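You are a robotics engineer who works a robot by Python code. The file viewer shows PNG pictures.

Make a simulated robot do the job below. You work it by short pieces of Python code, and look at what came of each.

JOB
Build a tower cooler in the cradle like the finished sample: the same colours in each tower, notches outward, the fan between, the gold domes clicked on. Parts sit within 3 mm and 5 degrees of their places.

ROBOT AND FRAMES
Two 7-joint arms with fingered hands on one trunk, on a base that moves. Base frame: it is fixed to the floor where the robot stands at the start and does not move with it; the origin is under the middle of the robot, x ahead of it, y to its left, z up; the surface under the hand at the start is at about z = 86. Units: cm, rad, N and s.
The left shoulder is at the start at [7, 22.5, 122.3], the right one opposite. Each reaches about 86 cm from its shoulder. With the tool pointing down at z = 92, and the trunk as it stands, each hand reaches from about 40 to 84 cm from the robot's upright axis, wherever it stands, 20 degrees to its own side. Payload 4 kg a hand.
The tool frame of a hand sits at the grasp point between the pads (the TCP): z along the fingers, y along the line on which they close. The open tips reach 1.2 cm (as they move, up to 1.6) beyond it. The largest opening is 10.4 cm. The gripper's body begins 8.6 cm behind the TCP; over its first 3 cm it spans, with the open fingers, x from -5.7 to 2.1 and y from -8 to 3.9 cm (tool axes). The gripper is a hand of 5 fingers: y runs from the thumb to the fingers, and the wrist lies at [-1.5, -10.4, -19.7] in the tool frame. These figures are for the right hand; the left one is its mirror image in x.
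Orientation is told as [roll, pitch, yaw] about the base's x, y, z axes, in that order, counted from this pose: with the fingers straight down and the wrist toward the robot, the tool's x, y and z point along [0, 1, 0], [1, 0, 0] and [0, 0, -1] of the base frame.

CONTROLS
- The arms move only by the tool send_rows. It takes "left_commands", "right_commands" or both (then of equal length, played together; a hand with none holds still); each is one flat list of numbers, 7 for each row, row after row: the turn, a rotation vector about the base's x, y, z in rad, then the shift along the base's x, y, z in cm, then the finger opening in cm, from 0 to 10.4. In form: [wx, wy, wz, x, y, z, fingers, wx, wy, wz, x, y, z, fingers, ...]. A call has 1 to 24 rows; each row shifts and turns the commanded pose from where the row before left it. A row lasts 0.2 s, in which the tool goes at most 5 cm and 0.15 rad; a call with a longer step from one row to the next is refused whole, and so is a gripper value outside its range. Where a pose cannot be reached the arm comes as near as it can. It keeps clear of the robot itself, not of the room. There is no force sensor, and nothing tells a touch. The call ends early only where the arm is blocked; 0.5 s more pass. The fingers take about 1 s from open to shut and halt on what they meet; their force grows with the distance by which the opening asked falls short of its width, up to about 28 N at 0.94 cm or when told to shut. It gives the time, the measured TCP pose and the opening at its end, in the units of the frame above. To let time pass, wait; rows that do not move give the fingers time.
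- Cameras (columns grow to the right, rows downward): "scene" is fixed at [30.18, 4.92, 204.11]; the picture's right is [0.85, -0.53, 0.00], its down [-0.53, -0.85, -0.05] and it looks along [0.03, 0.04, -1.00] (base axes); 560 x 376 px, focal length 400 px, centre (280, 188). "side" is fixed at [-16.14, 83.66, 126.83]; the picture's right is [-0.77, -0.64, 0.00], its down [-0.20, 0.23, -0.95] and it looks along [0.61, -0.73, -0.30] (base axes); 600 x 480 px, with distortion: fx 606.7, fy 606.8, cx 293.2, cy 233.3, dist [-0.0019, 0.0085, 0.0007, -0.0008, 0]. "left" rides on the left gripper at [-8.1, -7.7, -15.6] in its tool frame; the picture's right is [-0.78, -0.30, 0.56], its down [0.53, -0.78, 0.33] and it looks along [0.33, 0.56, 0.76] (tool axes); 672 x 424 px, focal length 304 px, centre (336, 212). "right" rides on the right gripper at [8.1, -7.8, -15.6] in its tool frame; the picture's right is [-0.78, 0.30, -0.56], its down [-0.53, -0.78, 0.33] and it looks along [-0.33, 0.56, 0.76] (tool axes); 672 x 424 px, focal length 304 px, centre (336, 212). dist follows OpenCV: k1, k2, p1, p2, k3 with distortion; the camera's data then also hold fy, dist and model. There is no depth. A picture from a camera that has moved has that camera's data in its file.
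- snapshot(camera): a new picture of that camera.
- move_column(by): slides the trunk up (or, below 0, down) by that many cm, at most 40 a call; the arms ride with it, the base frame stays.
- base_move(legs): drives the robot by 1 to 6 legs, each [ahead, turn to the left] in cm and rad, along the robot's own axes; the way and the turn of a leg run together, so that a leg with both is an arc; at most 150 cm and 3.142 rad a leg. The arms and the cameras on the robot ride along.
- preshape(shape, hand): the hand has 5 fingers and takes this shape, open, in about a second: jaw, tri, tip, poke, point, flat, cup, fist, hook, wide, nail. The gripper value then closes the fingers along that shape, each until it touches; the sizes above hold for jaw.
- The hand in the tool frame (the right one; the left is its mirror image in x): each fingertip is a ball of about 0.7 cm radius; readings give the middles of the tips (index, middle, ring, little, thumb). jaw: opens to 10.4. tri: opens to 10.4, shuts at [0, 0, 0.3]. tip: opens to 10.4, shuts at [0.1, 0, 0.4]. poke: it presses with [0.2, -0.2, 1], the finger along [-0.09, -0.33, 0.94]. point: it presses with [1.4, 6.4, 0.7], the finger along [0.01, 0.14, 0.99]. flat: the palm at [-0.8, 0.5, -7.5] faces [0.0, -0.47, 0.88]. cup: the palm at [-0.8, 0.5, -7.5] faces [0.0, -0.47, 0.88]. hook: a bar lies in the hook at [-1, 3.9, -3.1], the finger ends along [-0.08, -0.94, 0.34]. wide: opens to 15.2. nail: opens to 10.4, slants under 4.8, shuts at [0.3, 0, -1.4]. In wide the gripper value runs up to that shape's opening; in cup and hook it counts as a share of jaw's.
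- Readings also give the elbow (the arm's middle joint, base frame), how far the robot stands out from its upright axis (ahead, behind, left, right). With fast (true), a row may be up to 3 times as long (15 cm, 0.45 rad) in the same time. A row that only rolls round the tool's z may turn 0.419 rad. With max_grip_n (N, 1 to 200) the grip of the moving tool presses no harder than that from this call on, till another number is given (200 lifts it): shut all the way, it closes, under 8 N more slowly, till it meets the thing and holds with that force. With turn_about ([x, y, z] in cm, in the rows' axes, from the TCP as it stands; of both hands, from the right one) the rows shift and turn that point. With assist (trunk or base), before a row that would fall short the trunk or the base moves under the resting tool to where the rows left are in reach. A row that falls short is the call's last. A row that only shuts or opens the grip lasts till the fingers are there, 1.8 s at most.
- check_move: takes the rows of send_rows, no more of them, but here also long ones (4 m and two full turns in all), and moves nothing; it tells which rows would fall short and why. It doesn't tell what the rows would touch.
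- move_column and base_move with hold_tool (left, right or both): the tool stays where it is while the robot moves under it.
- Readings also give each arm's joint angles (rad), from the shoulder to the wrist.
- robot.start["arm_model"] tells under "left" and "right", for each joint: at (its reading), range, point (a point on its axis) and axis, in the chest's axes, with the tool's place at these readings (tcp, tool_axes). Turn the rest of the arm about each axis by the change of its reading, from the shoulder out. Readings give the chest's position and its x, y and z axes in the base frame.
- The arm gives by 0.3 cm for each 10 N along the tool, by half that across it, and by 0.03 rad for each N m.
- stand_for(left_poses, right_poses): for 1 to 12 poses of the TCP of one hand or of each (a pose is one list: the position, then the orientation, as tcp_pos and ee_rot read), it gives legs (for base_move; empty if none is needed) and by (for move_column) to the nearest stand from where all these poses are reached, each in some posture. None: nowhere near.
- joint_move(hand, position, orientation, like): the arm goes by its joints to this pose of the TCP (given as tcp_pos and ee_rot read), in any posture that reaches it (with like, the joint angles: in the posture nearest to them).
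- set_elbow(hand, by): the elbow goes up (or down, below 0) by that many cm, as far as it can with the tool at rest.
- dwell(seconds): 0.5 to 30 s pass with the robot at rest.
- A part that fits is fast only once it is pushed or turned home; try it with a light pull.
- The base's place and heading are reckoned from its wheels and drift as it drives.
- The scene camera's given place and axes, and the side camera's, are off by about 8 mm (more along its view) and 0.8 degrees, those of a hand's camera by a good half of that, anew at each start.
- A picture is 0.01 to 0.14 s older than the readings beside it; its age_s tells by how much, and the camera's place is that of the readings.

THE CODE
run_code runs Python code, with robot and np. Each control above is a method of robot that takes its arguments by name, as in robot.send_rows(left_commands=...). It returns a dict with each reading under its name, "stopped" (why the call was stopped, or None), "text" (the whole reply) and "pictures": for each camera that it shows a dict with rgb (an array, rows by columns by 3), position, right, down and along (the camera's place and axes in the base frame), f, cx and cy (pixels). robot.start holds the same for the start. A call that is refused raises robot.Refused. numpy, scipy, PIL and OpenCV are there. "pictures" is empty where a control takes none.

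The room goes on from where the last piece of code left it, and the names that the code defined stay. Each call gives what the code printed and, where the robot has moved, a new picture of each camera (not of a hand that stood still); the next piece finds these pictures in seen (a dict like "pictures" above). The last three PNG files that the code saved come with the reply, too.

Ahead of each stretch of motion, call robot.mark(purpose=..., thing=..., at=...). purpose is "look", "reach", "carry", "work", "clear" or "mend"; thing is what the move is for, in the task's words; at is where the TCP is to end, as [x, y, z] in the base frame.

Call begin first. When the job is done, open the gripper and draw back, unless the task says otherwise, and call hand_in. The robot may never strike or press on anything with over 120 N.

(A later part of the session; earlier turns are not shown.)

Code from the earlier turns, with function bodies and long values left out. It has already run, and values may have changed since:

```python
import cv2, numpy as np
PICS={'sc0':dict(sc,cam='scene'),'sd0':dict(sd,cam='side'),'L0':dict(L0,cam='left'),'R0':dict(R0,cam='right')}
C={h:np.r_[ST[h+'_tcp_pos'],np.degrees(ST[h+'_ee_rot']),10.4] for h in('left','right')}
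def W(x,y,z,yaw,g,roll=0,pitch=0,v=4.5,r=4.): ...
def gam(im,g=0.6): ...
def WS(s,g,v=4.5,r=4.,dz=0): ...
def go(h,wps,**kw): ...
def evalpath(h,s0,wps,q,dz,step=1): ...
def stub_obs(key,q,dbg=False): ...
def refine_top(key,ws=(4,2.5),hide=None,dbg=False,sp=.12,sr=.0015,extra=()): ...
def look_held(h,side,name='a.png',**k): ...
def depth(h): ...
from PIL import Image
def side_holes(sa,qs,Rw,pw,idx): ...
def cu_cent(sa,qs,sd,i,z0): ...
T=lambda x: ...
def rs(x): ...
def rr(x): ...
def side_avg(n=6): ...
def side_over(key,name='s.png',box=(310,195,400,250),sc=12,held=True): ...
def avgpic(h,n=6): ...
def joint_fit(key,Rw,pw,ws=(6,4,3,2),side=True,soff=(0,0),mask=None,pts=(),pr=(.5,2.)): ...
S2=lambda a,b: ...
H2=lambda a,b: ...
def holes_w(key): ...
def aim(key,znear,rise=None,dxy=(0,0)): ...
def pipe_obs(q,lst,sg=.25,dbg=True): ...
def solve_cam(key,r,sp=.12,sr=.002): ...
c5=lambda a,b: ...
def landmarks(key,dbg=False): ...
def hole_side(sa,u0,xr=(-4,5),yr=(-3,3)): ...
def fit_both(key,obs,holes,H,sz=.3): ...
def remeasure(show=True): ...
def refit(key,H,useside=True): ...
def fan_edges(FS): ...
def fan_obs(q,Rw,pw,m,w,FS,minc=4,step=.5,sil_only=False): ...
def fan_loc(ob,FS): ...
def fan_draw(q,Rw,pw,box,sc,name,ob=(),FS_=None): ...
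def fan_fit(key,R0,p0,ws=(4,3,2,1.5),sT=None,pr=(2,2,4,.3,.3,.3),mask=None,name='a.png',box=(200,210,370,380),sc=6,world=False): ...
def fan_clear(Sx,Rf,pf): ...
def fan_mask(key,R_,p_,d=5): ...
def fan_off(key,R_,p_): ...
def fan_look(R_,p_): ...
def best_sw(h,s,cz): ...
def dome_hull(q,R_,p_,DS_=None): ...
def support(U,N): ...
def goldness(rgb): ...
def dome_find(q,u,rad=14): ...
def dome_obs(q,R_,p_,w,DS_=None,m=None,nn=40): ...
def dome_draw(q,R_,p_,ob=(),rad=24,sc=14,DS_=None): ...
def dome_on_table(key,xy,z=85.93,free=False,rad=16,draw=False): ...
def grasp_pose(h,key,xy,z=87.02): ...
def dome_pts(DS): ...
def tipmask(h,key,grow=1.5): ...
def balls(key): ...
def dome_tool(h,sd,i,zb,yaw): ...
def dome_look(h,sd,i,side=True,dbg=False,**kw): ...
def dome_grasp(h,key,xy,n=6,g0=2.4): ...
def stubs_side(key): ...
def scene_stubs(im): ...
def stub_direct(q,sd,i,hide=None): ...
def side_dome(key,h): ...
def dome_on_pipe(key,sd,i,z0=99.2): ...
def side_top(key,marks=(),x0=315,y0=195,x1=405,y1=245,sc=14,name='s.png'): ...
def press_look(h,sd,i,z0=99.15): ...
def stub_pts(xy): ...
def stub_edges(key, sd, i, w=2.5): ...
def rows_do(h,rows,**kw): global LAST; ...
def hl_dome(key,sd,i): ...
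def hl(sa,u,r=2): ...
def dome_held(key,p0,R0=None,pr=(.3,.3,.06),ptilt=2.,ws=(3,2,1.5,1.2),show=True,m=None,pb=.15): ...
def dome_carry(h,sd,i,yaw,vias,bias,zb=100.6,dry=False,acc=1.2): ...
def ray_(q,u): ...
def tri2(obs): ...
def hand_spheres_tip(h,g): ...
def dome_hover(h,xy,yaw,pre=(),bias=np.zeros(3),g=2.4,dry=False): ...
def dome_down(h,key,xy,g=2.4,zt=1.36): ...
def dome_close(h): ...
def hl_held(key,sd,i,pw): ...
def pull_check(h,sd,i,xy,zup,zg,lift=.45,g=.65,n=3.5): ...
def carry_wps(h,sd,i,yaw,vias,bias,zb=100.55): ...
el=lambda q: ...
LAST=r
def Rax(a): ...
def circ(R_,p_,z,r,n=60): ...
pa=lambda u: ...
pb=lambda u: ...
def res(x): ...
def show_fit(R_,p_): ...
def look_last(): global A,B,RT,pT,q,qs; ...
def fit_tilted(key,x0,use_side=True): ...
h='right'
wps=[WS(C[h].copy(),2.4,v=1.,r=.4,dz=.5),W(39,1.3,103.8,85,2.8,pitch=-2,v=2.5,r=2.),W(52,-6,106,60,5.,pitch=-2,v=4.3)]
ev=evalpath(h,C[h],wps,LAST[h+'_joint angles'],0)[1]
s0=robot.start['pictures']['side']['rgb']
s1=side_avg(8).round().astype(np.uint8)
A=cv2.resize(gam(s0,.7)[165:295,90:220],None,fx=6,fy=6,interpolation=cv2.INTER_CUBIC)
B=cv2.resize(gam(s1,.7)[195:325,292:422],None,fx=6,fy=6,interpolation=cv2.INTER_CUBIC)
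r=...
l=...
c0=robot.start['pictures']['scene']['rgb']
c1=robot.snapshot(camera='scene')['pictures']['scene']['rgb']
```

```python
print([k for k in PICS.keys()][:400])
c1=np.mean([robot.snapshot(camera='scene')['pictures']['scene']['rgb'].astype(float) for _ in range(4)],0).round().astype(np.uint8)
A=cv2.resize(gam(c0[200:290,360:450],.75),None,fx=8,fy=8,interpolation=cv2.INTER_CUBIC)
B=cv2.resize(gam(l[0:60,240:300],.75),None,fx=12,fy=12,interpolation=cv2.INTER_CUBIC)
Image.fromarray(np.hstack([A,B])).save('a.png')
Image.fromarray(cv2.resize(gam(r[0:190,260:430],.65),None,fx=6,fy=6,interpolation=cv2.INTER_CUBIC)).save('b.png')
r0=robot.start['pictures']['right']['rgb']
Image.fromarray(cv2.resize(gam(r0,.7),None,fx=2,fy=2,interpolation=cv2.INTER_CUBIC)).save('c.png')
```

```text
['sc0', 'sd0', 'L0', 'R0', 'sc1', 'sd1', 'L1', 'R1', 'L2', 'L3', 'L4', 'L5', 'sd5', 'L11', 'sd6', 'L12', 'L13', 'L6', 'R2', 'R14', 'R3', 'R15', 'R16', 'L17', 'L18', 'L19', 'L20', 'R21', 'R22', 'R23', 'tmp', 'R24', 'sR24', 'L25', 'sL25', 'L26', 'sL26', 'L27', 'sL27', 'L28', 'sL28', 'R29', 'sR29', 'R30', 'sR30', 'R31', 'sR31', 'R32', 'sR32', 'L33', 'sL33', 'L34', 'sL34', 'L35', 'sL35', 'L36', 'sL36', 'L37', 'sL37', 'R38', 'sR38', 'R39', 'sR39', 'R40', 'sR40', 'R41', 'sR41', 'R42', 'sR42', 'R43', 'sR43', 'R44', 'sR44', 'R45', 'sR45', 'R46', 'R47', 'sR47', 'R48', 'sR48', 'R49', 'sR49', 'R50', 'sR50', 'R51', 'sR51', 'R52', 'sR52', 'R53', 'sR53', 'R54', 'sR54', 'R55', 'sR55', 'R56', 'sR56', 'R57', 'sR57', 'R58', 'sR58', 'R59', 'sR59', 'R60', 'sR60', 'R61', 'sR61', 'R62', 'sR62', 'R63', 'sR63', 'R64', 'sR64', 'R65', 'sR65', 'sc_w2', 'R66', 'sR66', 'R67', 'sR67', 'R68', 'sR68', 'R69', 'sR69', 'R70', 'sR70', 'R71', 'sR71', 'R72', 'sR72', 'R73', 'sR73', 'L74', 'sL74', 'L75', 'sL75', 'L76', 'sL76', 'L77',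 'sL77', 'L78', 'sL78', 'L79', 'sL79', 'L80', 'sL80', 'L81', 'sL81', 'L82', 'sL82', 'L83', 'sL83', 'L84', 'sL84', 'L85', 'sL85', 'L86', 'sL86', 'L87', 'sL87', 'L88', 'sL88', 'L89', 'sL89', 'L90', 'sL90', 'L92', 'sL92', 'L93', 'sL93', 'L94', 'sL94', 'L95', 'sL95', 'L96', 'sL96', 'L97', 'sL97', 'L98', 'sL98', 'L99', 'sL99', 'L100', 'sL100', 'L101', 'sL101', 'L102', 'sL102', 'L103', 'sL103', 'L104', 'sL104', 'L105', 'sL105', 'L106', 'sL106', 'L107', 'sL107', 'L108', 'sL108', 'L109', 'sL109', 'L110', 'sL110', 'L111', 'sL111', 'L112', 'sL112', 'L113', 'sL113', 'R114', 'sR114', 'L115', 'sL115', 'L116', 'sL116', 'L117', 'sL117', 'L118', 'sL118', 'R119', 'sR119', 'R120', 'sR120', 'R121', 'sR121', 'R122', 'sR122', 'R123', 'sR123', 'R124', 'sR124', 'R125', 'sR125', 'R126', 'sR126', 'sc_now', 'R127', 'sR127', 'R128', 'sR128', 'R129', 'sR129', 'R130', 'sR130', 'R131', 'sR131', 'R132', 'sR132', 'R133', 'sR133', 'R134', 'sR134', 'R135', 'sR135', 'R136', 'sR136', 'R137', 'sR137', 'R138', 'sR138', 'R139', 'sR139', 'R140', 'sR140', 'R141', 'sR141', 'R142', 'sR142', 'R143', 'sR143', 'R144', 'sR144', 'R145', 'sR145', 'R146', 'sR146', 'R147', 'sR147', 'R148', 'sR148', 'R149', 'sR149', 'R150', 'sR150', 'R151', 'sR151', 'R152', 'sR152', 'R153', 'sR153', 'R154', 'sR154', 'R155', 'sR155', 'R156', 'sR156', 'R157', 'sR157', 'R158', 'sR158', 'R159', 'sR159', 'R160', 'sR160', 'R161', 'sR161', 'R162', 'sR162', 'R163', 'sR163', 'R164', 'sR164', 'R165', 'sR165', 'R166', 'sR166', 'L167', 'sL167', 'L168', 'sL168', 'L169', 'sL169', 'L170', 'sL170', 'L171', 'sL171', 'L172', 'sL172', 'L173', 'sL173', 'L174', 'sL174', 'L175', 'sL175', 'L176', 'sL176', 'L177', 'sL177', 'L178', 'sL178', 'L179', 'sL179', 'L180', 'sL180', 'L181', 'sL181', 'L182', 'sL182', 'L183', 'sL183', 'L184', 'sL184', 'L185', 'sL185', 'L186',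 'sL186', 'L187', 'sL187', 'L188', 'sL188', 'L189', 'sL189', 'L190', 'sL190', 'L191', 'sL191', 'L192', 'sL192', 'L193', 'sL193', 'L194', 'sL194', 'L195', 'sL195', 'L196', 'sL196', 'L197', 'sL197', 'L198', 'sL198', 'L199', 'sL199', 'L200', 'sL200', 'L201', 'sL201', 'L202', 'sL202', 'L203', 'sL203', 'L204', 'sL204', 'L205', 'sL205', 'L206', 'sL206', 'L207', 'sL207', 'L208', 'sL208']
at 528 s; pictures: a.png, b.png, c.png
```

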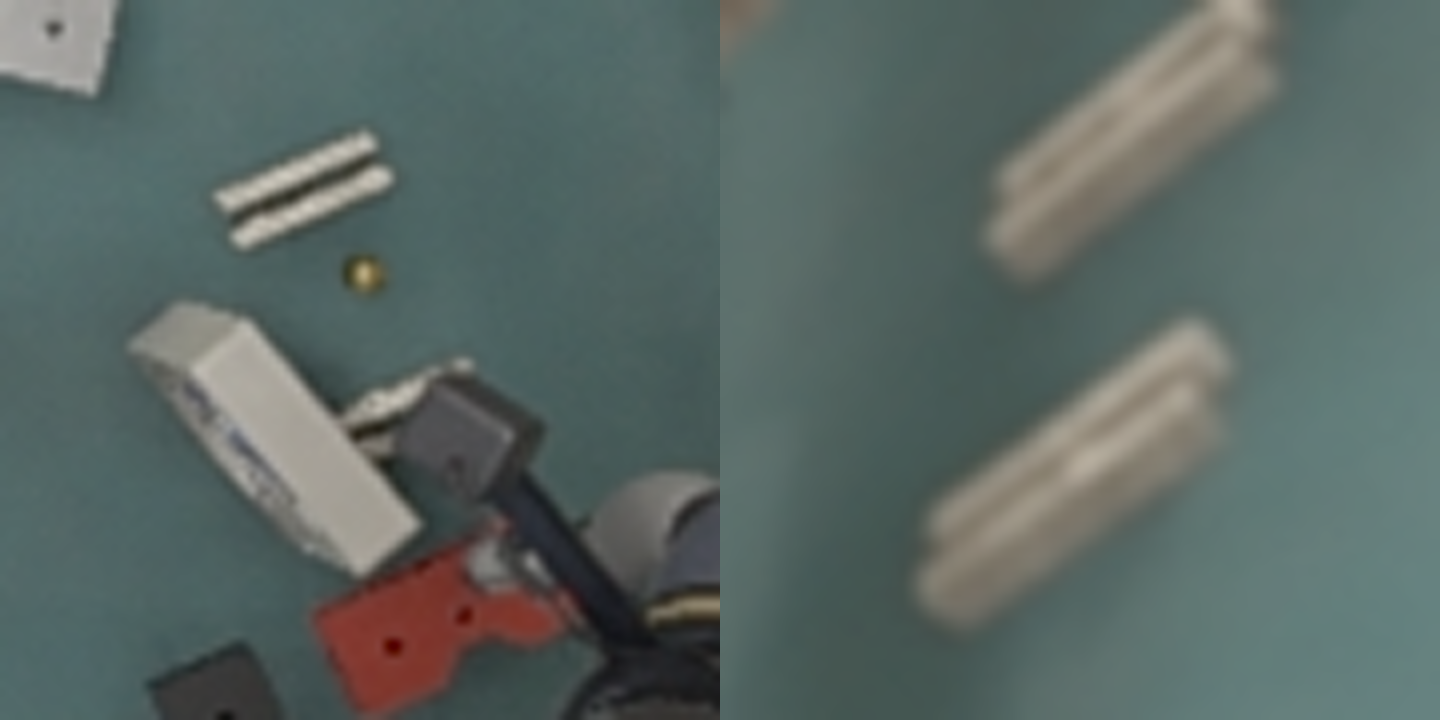

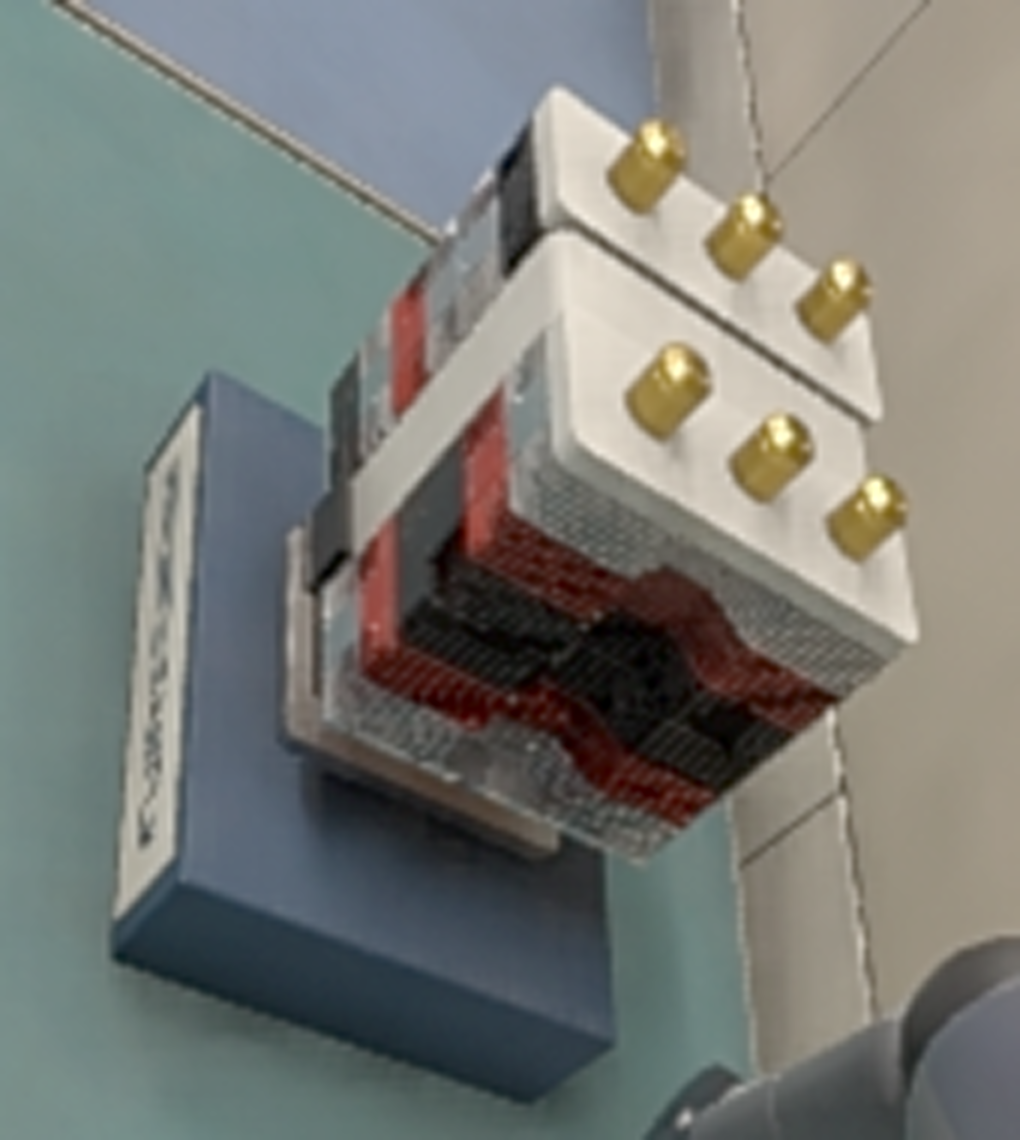

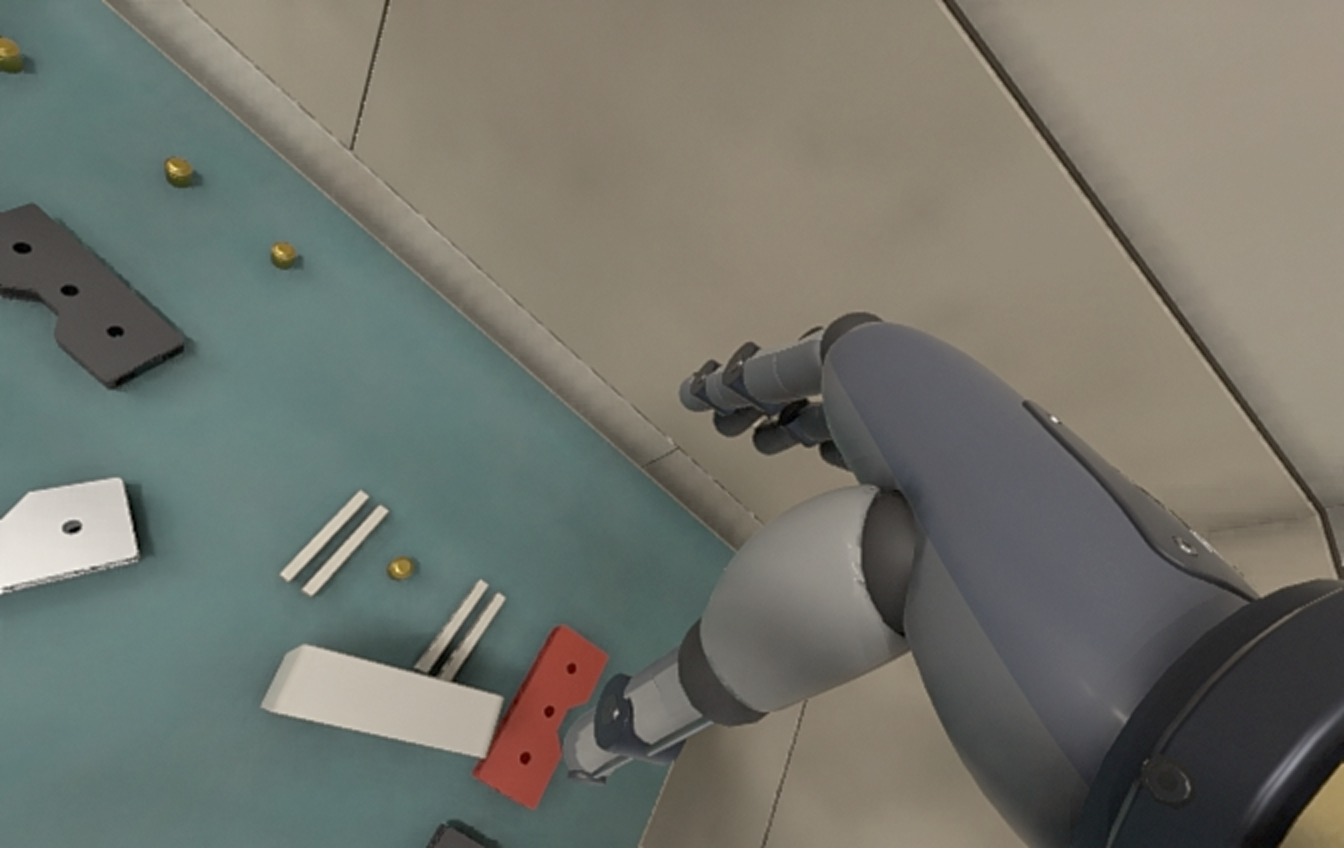

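Request:
hand_in()

```text
Handed in.
```

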